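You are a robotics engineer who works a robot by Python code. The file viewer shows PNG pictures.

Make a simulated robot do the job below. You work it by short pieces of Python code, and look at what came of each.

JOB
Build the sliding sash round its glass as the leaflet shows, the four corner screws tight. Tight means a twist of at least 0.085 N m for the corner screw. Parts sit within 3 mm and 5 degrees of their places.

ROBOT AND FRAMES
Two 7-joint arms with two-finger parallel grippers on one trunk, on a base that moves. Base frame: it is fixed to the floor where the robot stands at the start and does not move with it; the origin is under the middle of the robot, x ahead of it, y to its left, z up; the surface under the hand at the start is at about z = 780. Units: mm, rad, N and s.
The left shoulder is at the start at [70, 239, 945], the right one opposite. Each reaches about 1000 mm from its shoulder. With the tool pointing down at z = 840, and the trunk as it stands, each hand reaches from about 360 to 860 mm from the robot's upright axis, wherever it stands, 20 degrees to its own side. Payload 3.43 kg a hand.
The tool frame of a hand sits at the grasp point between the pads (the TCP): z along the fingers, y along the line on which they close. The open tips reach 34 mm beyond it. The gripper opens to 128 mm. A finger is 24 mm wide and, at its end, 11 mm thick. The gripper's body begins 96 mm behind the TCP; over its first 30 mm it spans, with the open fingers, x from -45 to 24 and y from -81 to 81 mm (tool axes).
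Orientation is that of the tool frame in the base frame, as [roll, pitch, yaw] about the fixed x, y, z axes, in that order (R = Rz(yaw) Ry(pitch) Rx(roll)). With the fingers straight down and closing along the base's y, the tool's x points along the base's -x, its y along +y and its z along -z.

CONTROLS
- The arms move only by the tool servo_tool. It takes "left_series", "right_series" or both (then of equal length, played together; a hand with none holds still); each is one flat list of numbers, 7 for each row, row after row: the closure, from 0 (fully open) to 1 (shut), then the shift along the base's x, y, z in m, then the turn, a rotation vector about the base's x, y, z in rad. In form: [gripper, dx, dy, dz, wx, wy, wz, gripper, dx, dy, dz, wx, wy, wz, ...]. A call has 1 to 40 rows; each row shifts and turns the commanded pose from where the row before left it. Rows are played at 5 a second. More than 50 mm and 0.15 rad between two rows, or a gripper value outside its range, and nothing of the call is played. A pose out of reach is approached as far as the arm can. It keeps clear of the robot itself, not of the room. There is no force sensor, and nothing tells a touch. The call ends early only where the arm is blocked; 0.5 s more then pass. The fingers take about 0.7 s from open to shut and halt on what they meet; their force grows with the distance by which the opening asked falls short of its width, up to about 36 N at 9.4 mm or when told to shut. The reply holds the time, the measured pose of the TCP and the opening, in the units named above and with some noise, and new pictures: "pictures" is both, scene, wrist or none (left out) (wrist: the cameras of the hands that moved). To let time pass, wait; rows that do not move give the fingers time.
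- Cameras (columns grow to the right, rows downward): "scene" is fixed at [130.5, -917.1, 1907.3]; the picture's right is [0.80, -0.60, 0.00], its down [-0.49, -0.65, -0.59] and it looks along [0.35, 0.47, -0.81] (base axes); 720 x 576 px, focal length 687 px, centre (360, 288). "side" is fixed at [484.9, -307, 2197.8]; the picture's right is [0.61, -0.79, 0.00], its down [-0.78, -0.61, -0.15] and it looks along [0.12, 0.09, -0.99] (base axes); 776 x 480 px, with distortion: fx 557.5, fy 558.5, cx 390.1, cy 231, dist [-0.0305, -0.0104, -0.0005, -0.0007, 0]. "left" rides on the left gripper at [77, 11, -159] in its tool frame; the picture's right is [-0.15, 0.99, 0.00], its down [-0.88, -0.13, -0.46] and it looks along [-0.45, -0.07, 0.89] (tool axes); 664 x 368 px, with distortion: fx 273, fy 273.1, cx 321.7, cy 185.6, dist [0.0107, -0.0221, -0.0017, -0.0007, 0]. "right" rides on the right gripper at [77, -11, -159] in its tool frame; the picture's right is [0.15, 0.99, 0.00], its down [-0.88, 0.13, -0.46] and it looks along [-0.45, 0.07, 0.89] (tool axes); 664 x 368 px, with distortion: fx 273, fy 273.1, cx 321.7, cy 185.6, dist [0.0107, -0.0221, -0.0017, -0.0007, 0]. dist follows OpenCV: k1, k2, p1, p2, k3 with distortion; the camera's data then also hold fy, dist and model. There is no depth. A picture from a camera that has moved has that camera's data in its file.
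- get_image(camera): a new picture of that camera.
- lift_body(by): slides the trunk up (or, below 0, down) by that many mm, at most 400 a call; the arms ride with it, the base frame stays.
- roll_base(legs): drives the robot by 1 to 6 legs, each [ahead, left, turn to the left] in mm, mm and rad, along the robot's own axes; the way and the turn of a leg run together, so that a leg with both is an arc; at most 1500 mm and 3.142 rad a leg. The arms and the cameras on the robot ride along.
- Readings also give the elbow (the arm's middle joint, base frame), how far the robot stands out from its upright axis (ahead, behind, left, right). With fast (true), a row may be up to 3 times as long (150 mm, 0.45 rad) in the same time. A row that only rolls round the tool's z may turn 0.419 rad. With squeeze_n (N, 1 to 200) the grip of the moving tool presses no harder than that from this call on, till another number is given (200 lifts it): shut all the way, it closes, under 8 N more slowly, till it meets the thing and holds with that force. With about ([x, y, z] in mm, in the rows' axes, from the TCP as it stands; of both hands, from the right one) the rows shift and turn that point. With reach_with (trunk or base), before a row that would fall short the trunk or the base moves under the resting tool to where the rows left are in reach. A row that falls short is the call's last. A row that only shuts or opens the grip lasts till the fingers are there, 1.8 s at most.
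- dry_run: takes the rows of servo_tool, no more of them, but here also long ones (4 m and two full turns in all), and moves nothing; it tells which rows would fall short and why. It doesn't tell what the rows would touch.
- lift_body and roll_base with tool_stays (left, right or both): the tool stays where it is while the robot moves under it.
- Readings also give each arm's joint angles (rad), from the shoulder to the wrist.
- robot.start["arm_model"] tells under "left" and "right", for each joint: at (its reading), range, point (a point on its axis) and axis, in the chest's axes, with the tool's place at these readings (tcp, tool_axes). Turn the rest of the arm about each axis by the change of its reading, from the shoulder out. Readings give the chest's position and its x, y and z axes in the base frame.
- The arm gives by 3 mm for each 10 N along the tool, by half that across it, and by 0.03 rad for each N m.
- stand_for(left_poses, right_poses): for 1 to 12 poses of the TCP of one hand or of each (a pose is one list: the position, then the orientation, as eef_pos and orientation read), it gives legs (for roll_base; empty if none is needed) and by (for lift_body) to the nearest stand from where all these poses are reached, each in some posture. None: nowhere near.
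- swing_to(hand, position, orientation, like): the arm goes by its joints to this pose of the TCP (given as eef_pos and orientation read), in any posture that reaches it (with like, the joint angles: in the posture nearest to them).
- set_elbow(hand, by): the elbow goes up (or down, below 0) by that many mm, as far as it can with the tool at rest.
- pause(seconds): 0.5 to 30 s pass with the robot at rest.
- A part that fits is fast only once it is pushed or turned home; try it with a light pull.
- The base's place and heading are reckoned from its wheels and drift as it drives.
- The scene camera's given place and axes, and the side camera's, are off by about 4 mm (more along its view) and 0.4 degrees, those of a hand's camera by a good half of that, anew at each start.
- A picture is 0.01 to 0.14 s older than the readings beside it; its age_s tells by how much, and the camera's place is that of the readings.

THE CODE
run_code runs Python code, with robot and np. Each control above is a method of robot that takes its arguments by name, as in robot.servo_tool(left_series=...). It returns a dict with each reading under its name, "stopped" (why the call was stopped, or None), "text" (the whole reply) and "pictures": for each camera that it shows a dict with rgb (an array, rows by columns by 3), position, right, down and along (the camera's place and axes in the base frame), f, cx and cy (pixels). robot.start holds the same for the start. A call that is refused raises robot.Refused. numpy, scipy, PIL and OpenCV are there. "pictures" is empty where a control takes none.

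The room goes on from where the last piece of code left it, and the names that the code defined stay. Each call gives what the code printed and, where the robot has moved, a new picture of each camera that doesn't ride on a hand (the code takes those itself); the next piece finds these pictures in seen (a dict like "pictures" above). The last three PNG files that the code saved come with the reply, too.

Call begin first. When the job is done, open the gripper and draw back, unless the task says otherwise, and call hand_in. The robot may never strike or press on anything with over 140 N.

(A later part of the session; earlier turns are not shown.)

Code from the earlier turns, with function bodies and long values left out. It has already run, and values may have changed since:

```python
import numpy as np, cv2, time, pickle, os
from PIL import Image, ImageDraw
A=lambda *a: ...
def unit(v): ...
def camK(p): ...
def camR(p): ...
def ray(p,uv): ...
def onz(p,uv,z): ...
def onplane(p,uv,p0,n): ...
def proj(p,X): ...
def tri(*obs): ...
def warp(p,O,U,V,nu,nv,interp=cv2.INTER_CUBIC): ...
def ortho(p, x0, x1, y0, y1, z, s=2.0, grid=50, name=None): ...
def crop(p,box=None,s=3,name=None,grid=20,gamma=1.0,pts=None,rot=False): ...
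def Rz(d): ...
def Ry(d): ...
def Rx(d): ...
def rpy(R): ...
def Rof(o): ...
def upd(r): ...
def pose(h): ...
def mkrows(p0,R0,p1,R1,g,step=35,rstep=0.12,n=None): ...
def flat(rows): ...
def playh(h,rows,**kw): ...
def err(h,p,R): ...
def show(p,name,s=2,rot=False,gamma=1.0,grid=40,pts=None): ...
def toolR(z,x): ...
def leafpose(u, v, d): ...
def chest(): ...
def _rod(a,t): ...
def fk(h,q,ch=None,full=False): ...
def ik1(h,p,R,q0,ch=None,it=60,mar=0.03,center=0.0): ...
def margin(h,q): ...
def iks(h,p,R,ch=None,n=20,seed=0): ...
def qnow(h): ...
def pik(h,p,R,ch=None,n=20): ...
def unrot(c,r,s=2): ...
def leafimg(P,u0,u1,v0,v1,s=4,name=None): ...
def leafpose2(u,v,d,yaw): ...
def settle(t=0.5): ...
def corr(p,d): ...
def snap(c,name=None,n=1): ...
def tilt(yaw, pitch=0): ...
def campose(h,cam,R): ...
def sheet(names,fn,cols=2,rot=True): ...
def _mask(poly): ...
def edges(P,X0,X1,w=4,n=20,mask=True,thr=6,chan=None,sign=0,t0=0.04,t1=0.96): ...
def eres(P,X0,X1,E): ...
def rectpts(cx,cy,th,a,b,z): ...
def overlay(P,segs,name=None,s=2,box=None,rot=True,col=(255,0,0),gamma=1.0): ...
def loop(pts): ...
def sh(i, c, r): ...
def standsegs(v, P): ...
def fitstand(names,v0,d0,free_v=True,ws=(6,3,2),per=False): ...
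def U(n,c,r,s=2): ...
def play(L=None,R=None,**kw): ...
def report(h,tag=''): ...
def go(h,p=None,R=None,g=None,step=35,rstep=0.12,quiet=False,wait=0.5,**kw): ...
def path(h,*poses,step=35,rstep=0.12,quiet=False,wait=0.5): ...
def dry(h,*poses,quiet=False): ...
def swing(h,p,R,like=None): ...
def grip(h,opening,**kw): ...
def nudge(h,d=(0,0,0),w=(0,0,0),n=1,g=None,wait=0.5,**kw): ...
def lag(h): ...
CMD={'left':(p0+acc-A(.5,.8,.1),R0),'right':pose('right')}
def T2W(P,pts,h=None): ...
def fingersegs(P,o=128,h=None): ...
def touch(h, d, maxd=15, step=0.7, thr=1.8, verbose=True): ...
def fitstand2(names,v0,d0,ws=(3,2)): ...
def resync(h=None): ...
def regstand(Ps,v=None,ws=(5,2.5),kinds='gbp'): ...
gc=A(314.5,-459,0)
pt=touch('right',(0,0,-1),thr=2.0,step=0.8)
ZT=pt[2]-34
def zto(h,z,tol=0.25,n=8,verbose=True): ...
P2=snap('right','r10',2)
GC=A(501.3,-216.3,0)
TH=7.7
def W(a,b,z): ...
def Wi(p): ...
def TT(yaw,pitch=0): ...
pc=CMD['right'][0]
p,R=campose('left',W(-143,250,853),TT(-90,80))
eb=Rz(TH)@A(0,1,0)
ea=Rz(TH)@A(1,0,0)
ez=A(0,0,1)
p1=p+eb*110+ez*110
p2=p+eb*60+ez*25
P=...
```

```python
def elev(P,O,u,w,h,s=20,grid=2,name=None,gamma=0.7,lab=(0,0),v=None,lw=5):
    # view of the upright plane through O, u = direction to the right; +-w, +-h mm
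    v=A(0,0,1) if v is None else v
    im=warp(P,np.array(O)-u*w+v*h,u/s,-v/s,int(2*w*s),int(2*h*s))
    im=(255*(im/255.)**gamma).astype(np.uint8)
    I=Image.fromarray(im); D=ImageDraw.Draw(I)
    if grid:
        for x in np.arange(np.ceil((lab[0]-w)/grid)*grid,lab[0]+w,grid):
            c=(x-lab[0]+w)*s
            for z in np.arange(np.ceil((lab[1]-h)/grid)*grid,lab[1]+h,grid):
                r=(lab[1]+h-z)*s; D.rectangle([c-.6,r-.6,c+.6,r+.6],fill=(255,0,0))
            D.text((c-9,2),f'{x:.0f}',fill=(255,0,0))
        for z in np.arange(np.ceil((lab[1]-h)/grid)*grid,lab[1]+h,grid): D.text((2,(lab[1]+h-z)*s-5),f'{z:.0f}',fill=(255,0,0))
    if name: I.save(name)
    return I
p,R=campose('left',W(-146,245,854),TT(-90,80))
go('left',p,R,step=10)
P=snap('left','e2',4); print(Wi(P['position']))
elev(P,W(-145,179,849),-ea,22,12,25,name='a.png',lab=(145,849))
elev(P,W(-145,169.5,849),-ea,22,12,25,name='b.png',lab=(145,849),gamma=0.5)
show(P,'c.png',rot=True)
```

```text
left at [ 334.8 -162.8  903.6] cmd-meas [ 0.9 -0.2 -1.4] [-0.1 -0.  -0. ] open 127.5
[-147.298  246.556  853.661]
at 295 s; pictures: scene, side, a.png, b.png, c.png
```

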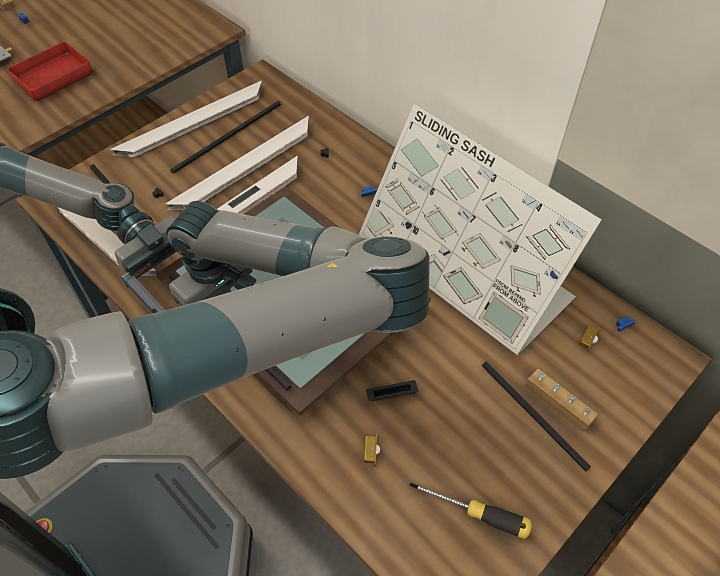

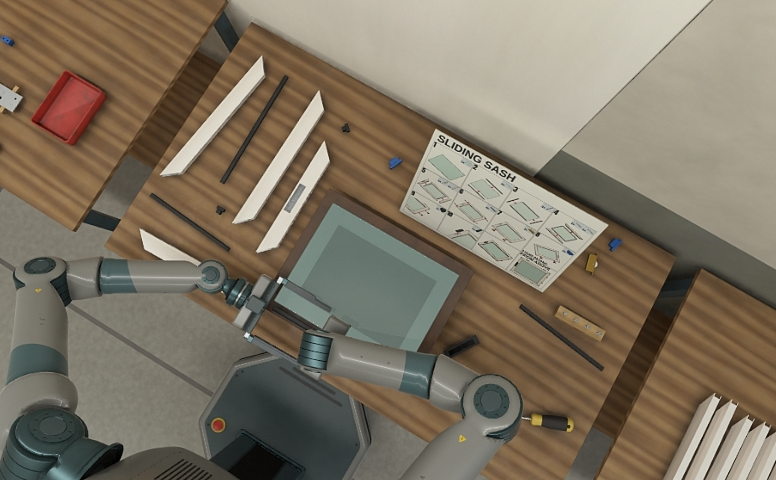

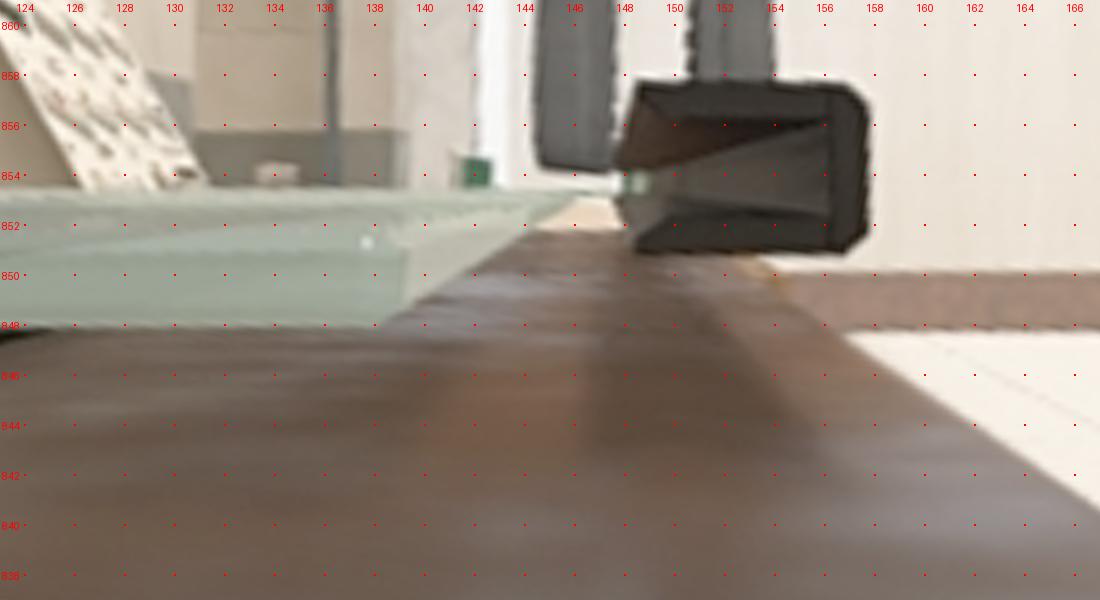

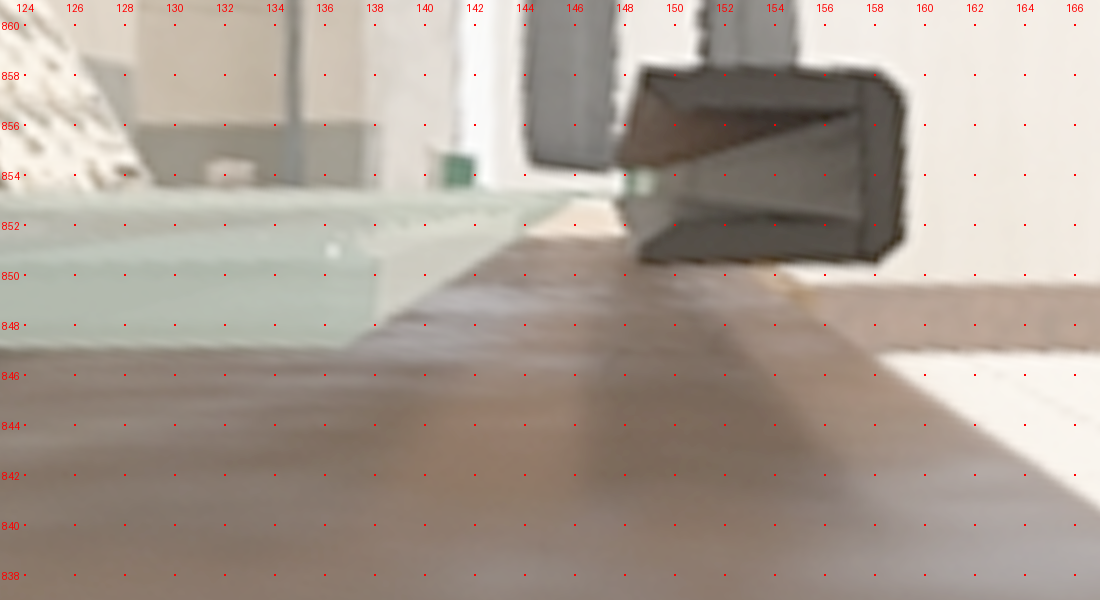

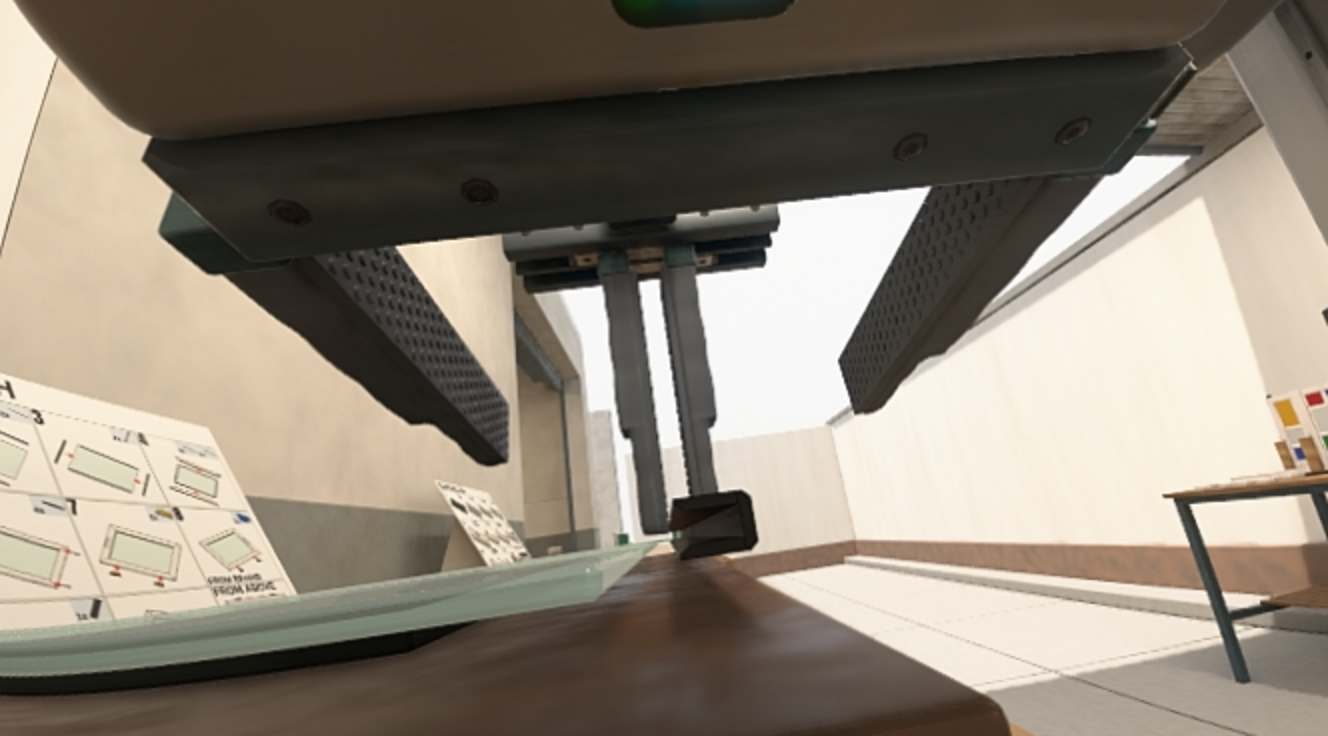

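```python
def look(tag,fn=None,bb=169,n=3):
    P=snap('left',tag,n); return elev(P,W(-143,bb,850),-ea,17,9,28,name=fn,lab=(143,850),gamma=0.55)
def stack(ims,fn,h=False): Image.fromarray((np.hstack if h else np.vstack)([np.array(i) for i in ims])).save(fn)
nudge('right',ea*5,n=2); report('right'); I1=look('e3')
zto('right',885.8); report('right'); I2=look('e4')
print(Wi(pose('right')[0]))
stack([I1,I2],'a.png')
```

```text
right at [ 353.9 -235.7  887.2] cmd-meas [-0.3 -0.6  0.8] [ 0.1  0.1 -0. ] open 9.9
zto [np.float64(-1.4), np.float64(-1.9), np.float64(1.4), np.float64(0.9), np.float64(0.9), np.float64(-2.5), np.float64(-0.4), np.float64(-0.5)]
 right at [ 353.1 -235.1  885.9] cmd-meas [ 0.5 -1.2 -0.9] [-0.1  0.  -0.1] open 9.9
[-149.383    1.226  885.9  ]
at 305 s; pictures: scene, side, a.png
```

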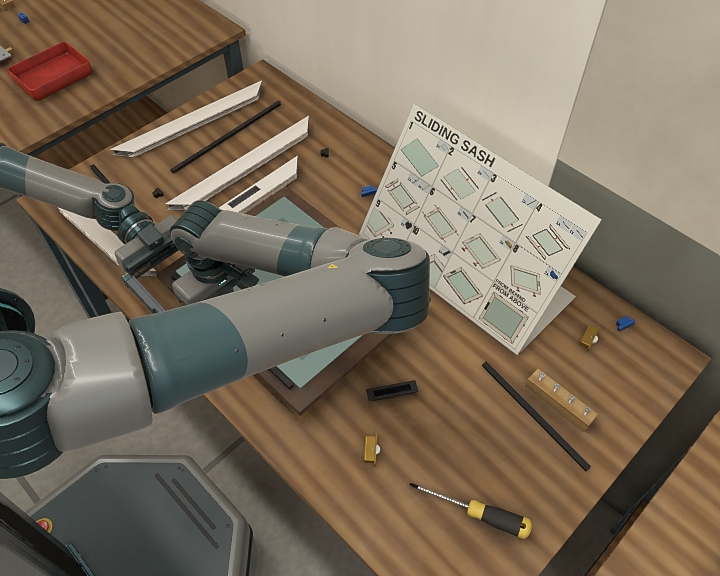

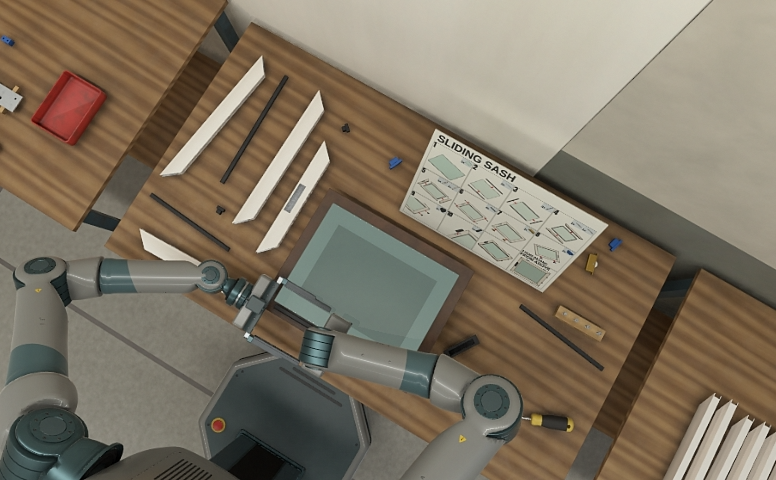

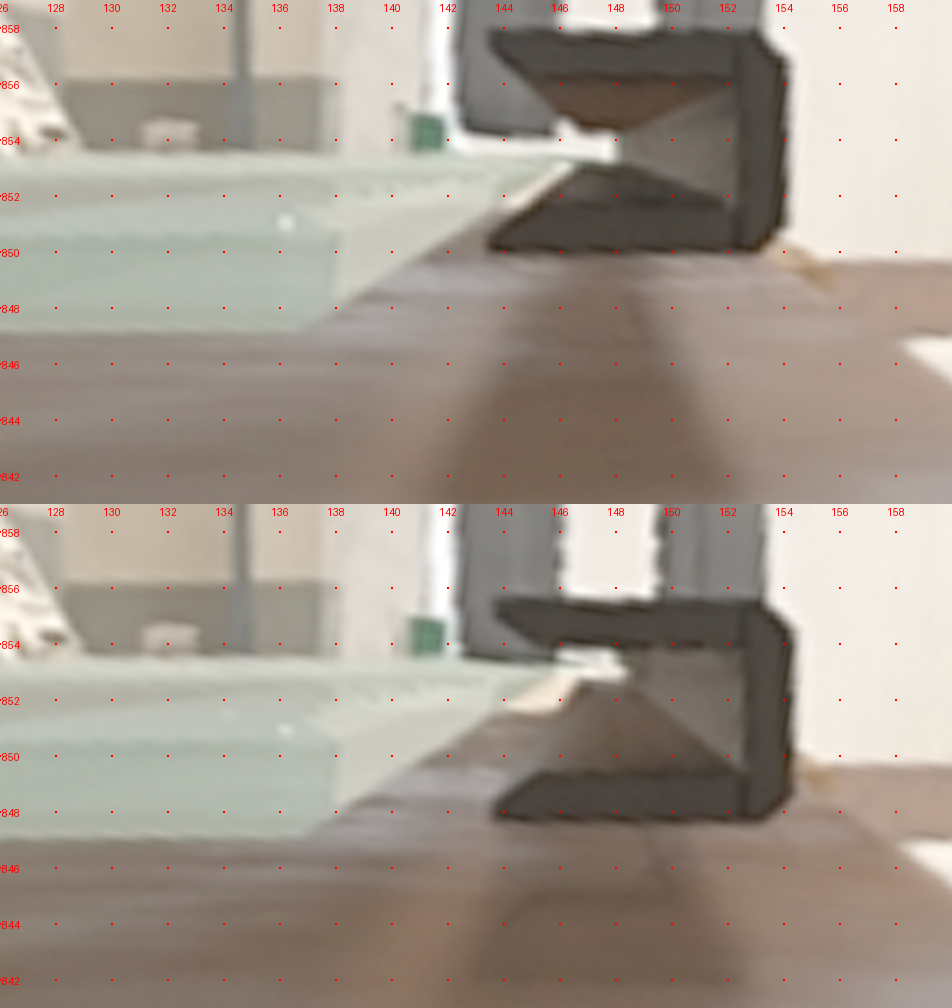

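```python
nudge('right',(0,0,0),w=ea*-0.3)
c=CMD['right'][0]; nudge('right',(0,0,883.9-c[2])); report('right'); I1=look('e5')
nudge('right',ea*3,n=2); report('right'); I2=look('e6')
stack([I1,I2],'a.png')
```

```text
right at [ 353.2 -235.   885.9] cmd-meas [ 0.4 -1.3 -2. ] [-0.1 -0.1 -0.3] open 9.9
 right at [ 353.5 -235.   886. ] cmd-meas [ 3.1 -0.9 -2.1] [ 0.1 -0.5 -0.3] open 9.8
at 308 s; pictures: scene, side, a.png
```

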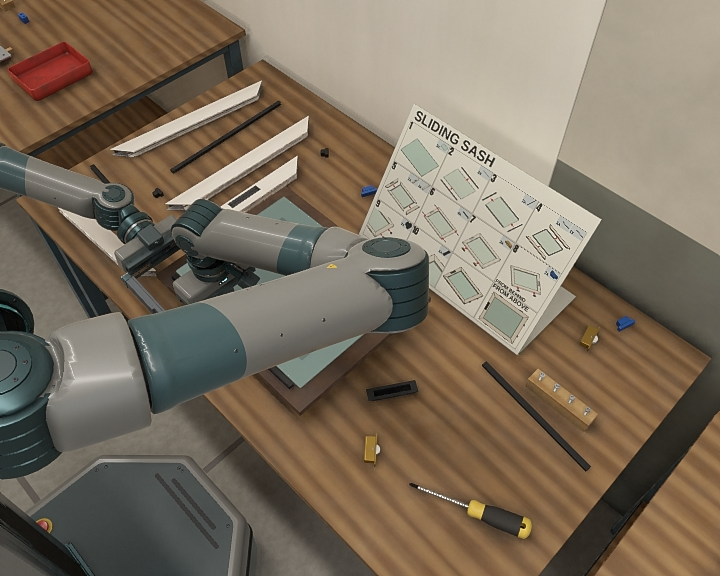

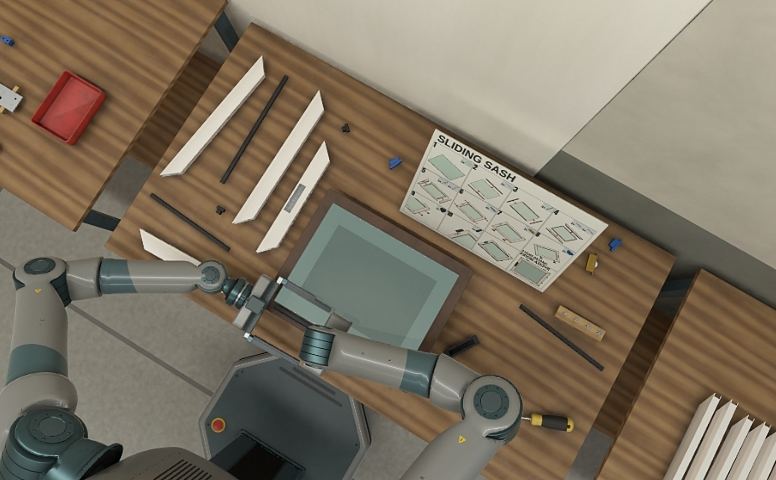

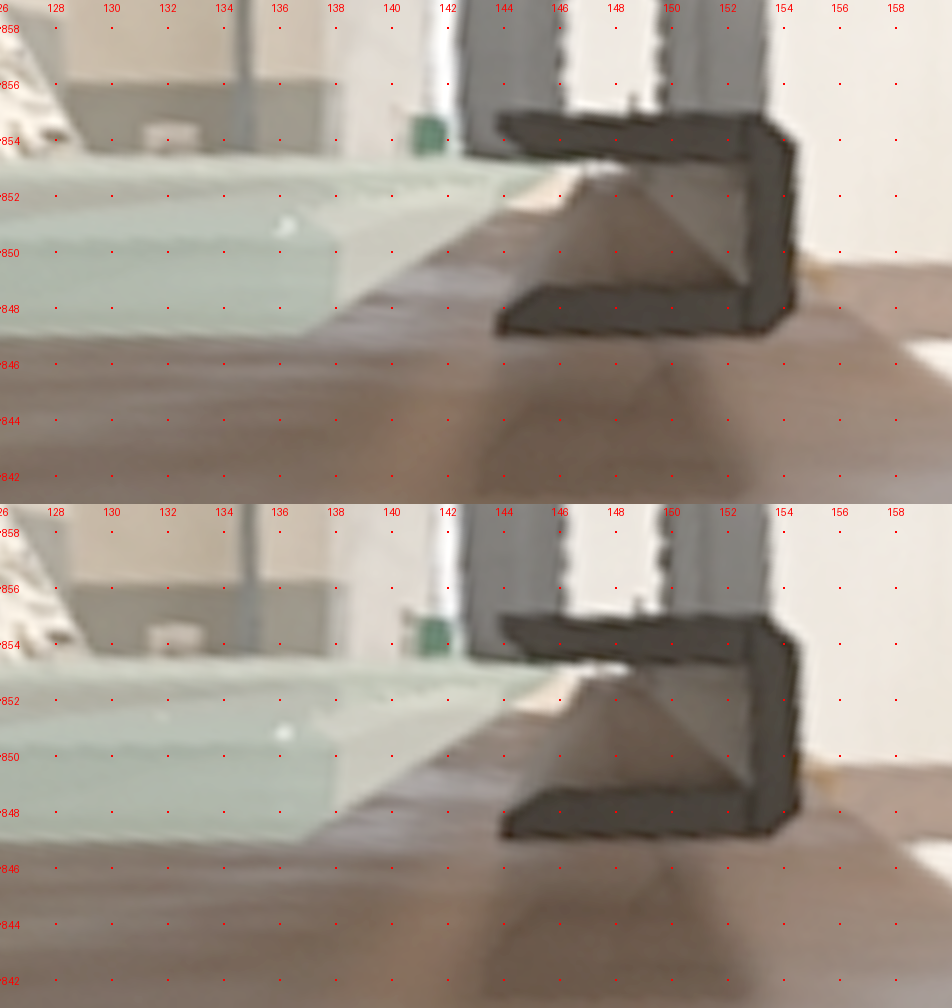

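```python
nudge('right',(0,0,1.0),w=ea*-0.25,squeeze_n=4); report('right'); ims=[look('e7')]
for i in range(2):
    nudge('right',ea*1.5); report('right'); print(Wi(pose('right')[0])); ims.append(look('e8'))
stack(ims,'a.png')
```

```text
right at [ 354.2 -234.2  884.9] cmd-meas [ 2.4 -1.7  0. ] [-0.1 -0.6 -0.3] open 9.9
 right at [ 357.9 -235.6  885.8] cmd-meas [ 0.2 -0.1 -0.9] [-0.1 -0.6 -0.2] open 9.9
[-144.693    0.088  885.8  ]
 right at [ 358.  -234.7  884.4] cmd-meas [ 1.6 -0.8  0.5] [-0.2 -0.6 -0.2] open 9.8
[-144.473    0.966  884.4  ]
at 311 s; pictures: scene, side, a.png
```

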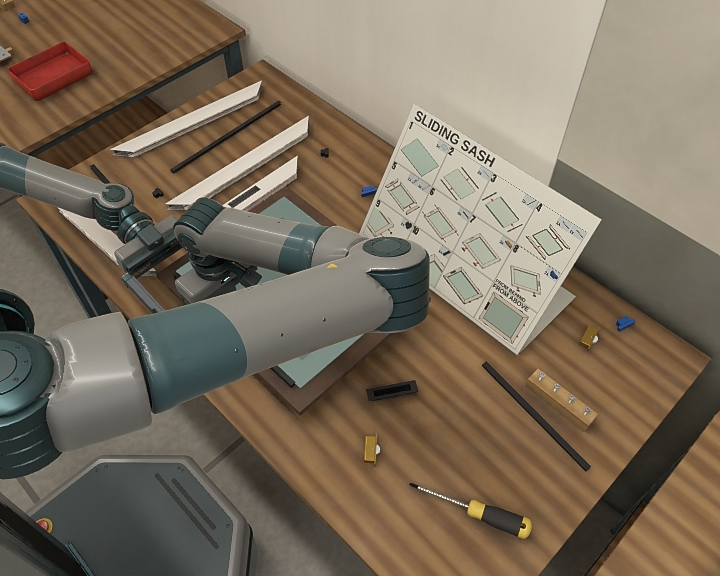

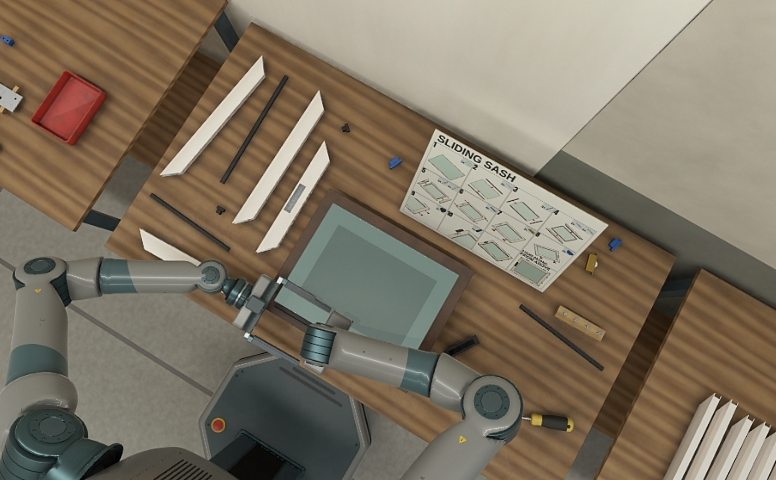

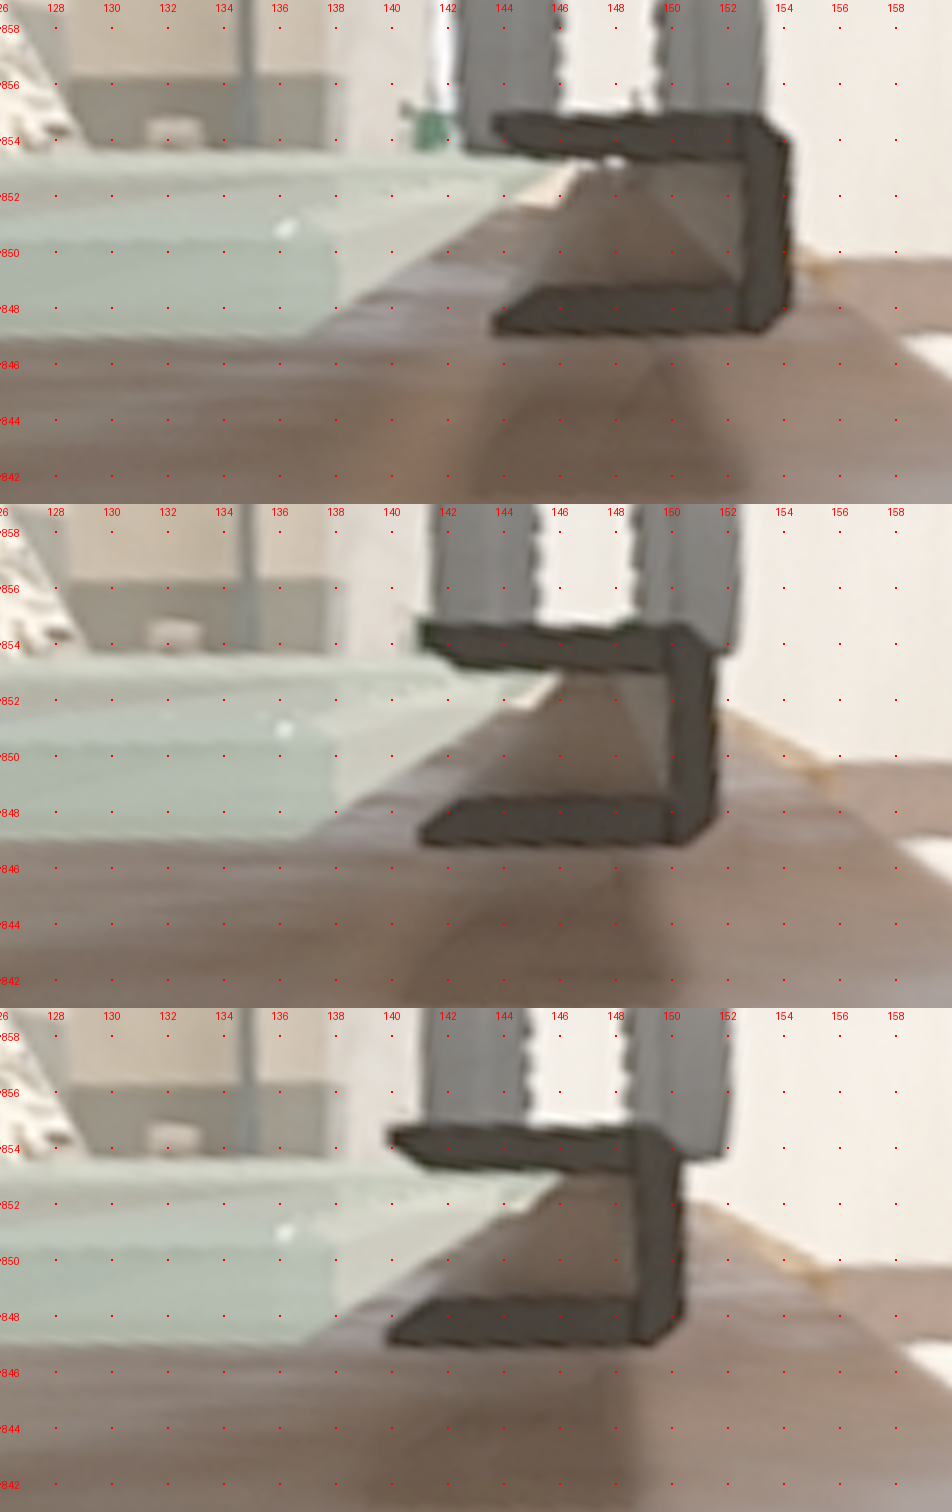

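```python
ims=[]
for i in range(3):
    nudge('right',ea*1.5); report('right'); print(Wi(pose('right')[0])); ims.append(look('e8'))
stack(ims,'a.png')
```

```text
right at [ 360.2 -234.2  884.9] cmd-meas [ 0.9 -1.1  0. ] [-0.2 -0.8 -0.1] open 9.8
[-142.226    1.167  884.9  ]
 right at [ 360.3 -234.2  884.9] cmd-meas [ 2.3 -0.9  0. ] [-0.1 -0.7 -0.1] open 9.8
[-142.127    1.153  884.9  ]
 right at [ 363.  -233.2  883.9] cmd-meas [ 1.  -1.7  1. ] [-0.2 -0.3 -0.1] open 9.8
[-139.317    1.783  883.9  ]
at 314 s; pictures: scene, side, a.png
```

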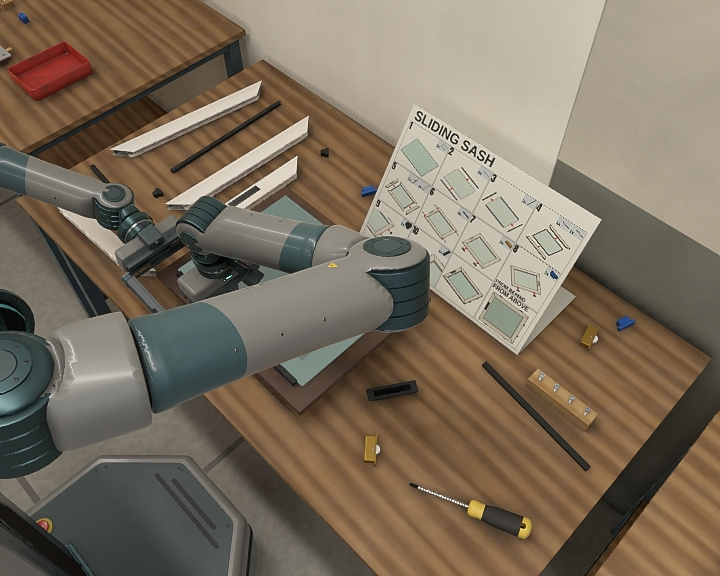

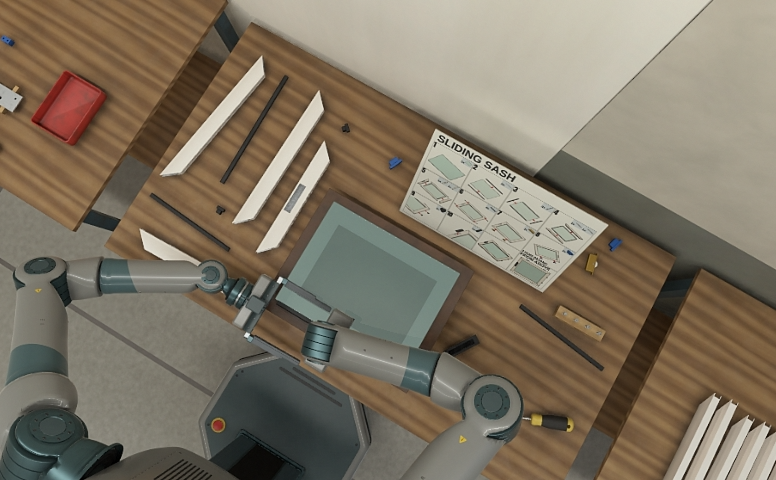

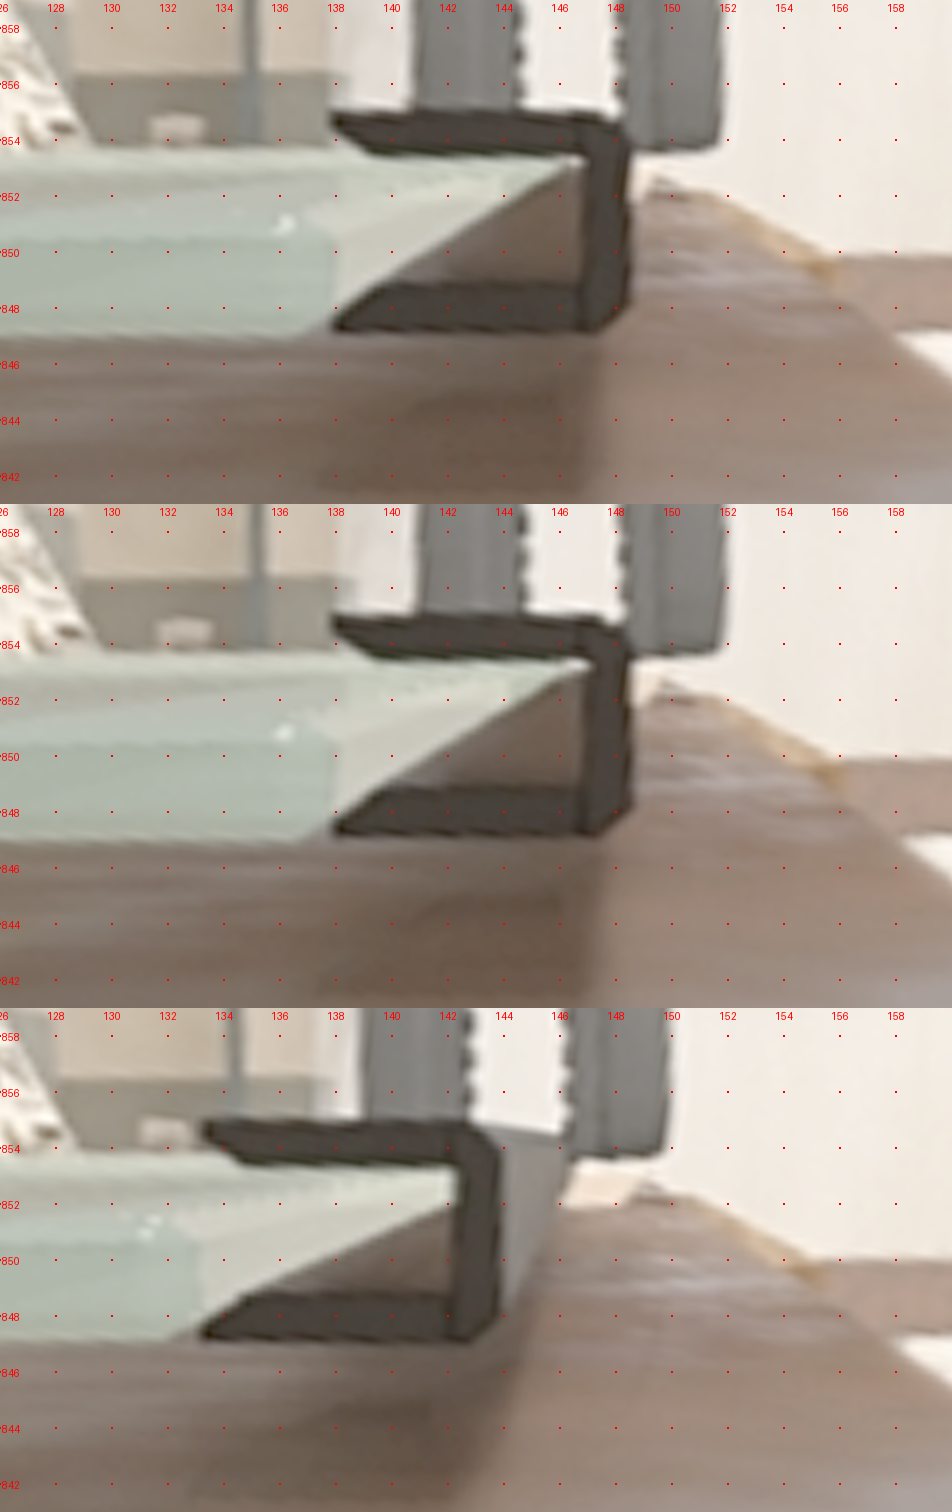

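```python
nudge('right',-ea*1.5)
p,R=campose('left',W(-143,243,864),TT(-90,70))
for s in (-1,1): print(Wi(p+R@A(12,s*69,34)))
go('left',p,R,step=8,rstep=0.04)
pt=touch('left',(0,0,-1),thr=2.0,step=1.0)
P=snap('left','e9',3); print(Wi(P['position'])); show(P,'a.png',rot=True); look('e9','b.png')
```

```text
[-223.      39.408  859.07 ]
[-85.     39.408 859.07 ]
 left at [ 337.4 -171.3  883.7] cmd-meas [ 2.3  1.  -1.7] [ 0.   0.3 -0. ] open 127.5
[(-882.9, 1.9), (-881.9, 1.9), (-880.6, 1.6), (-880.6, 2.6), (-878.4, 1.4), (-877.8, 1.8), (-876.1, 1.1), (-875.4, 1.4), (-875.0, 2.0), (-875.2, 3.2), (-874.9, 3.9)]
[-144.165  244.747  852.487]
at 328 s; pictures: scene, side, a.png, b.png
```

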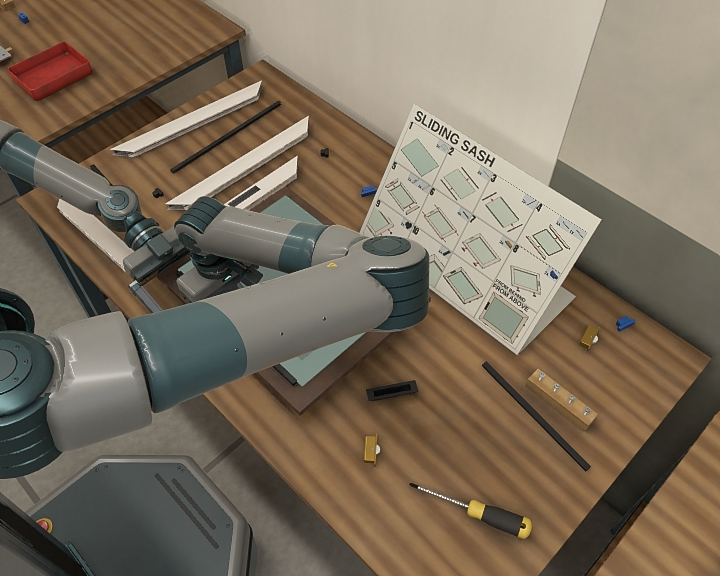

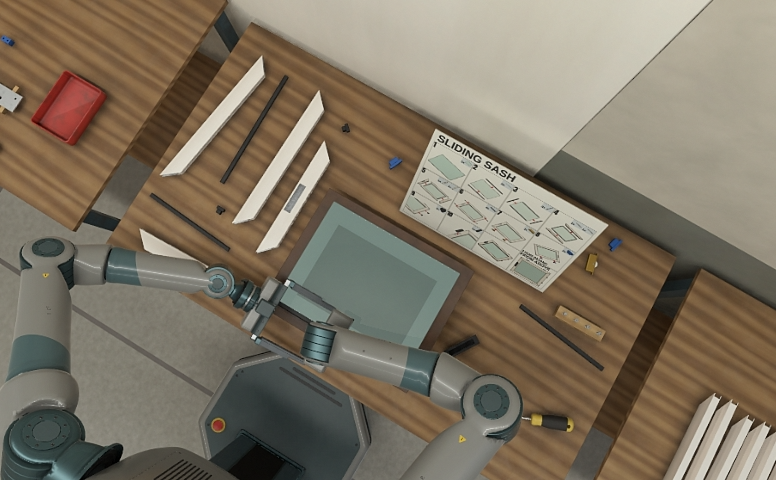

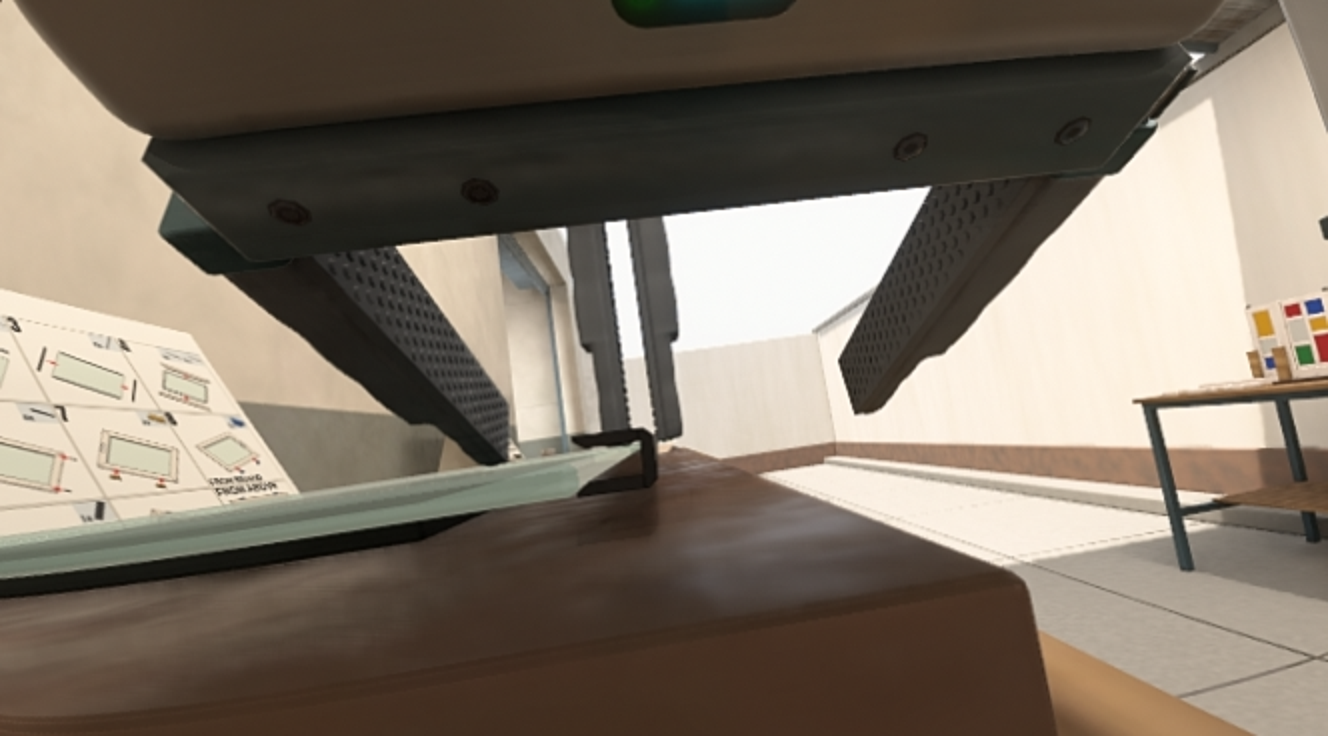

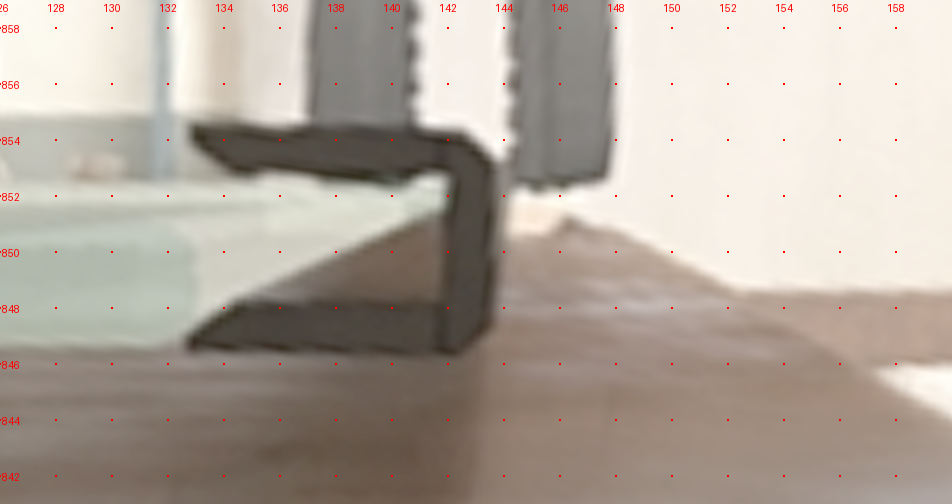

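```python
nudge('left',(0,0,-2.5)); report('left')
ims=[]
for i in range(3):
    nudge('right',ea*2); report('right'); print(Wi(pose('right')[0])); ims.append(look('e8'))
stack(ims,'a.png')
```

```text
left at [ 338.1 -172.   872. ] cmd-meas [ 1.6  1.7 -3.5] [0.3 1.2 0.1] open 127.5
 right at [ 362.9 -233.2  883.9] cmd-meas [ 1.6 -1.6  1. ] [-0.  -0.2  0. ] open 9.9
[-139.416    1.796  883.9  ]
 right at [ 363.  -233.2  883.9] cmd-meas [ 3.5 -1.3  1. ] [-0.1 -0.3 -0. ] open 9.9
[-139.317    1.783  883.9  ]
 right at [ 363.2 -233.2  883.9] cmd-meas [ 5.3 -1.1  1. ] [ 0.  -0.5 -0.1] open 9.8
[-139.119    1.756  883.9  ]
at 332 s; pictures: scene, side, a.png
```

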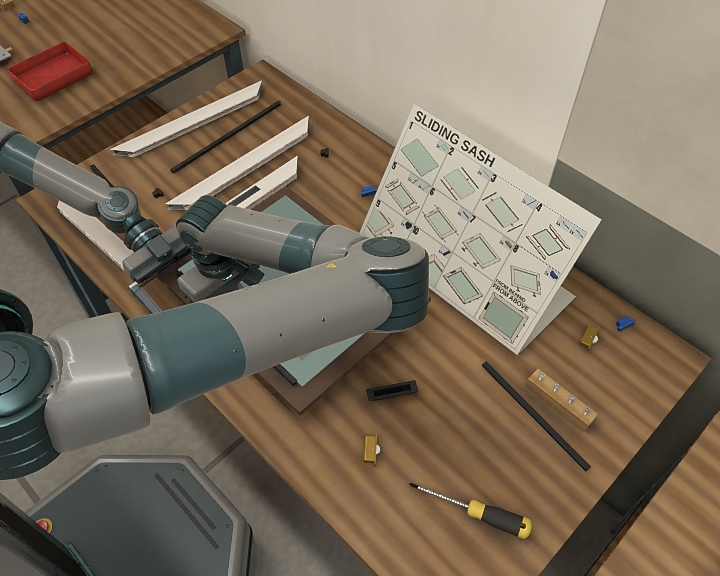

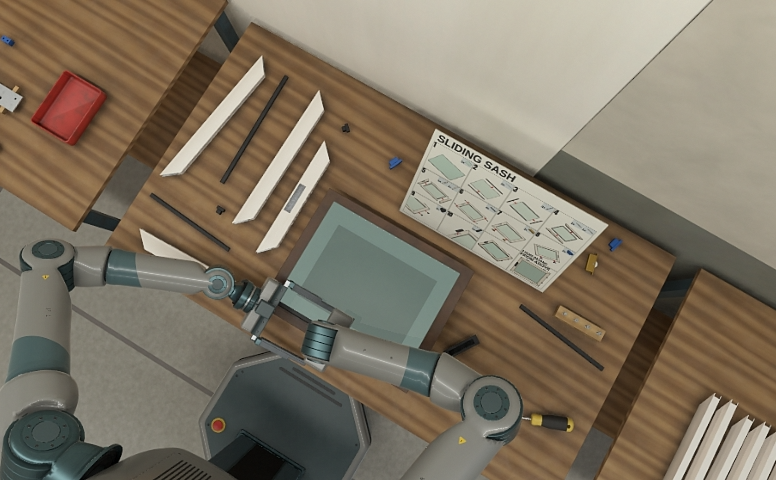

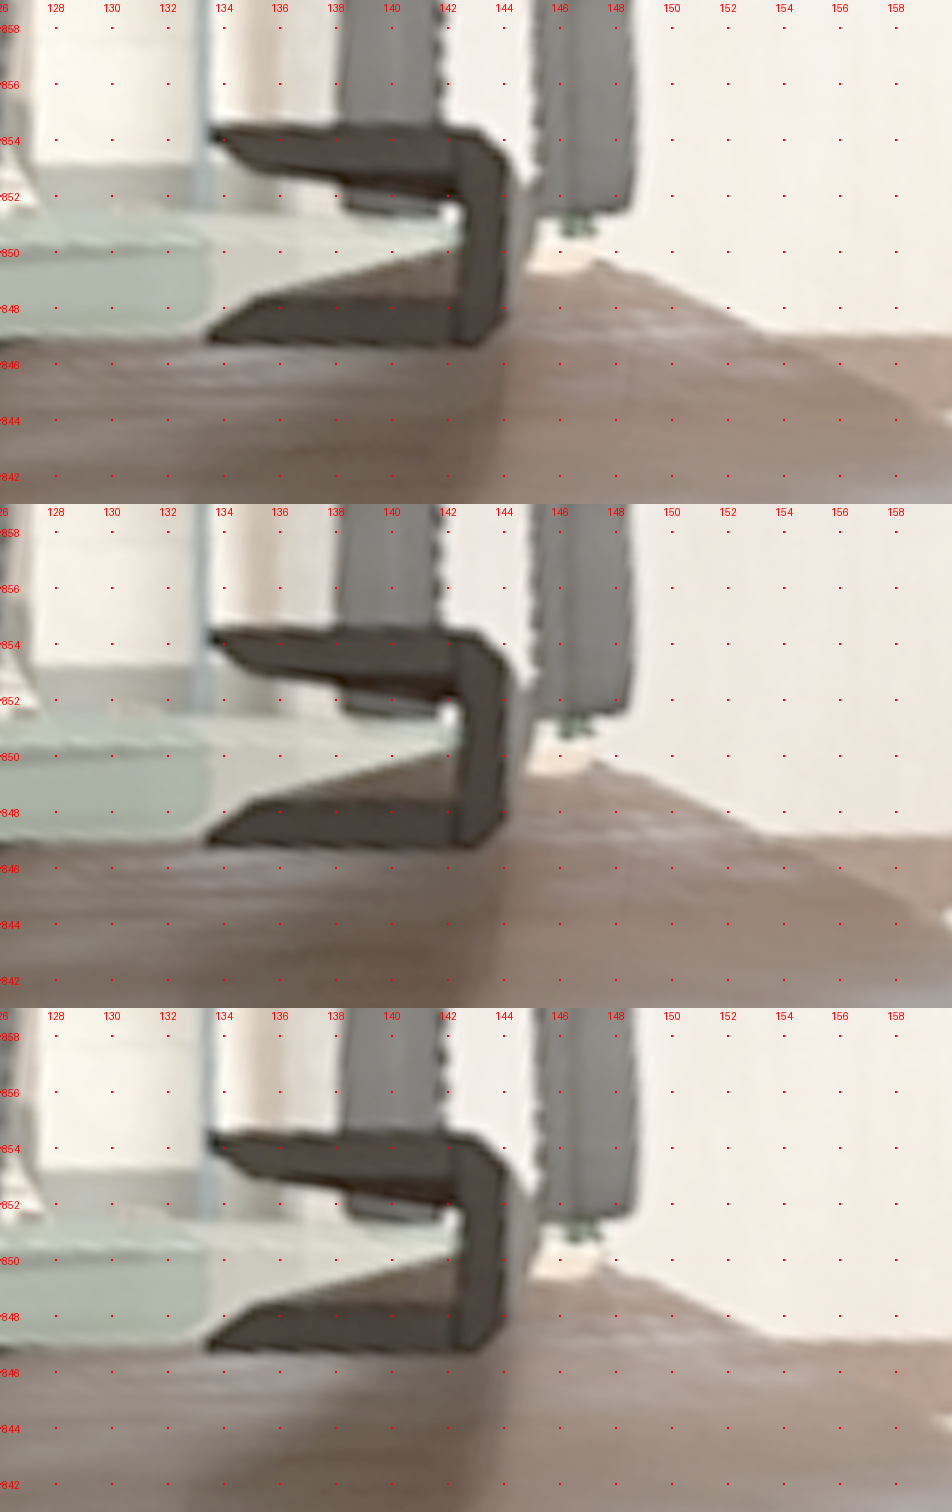

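```python
def look(tag,fn=None,bb=169,n=3,a0=-146,z0=847,w=19,h=9,s=26):
    P=snap('left',tag,n); return elev(P,W(a0,bb,z0),-ea,w,h,s,name=fn,lab=(-a0,z0),gamma=0.55)
nudge('right',-ea*5.5); nudge('right',(0,0,2.5)); 
go('right',W(-155,0,887.5),TT(90),step=4,squeeze_n=7)
ims=[look('f1')]
go('right',W(-155,0,881),step=2); ims.append(look('f2'))
pt=touch('right',(0,0,-1),thr=1.5,step=0.8,maxd=7); ims.append(look('f3'))
stack(ims,'a.png')
```

```text
right at [ 347.8 -236.6  887.9] cmd-meas [-0.1 -0.5 -0.4] [-0.2 -0.1  0.1] open 9.9
 right at [ 347.5 -236.2  879.7] cmd-meas [ 0.2 -0.9  1.3] [-0.2 -0.1 -0. ] open 9.9
[(-879.5, -0.7), (-879.5, 0.1), (-879.0, 0.4), (-880.3, 2.5)]
at 341 s; pictures: scene, side, a.png
```

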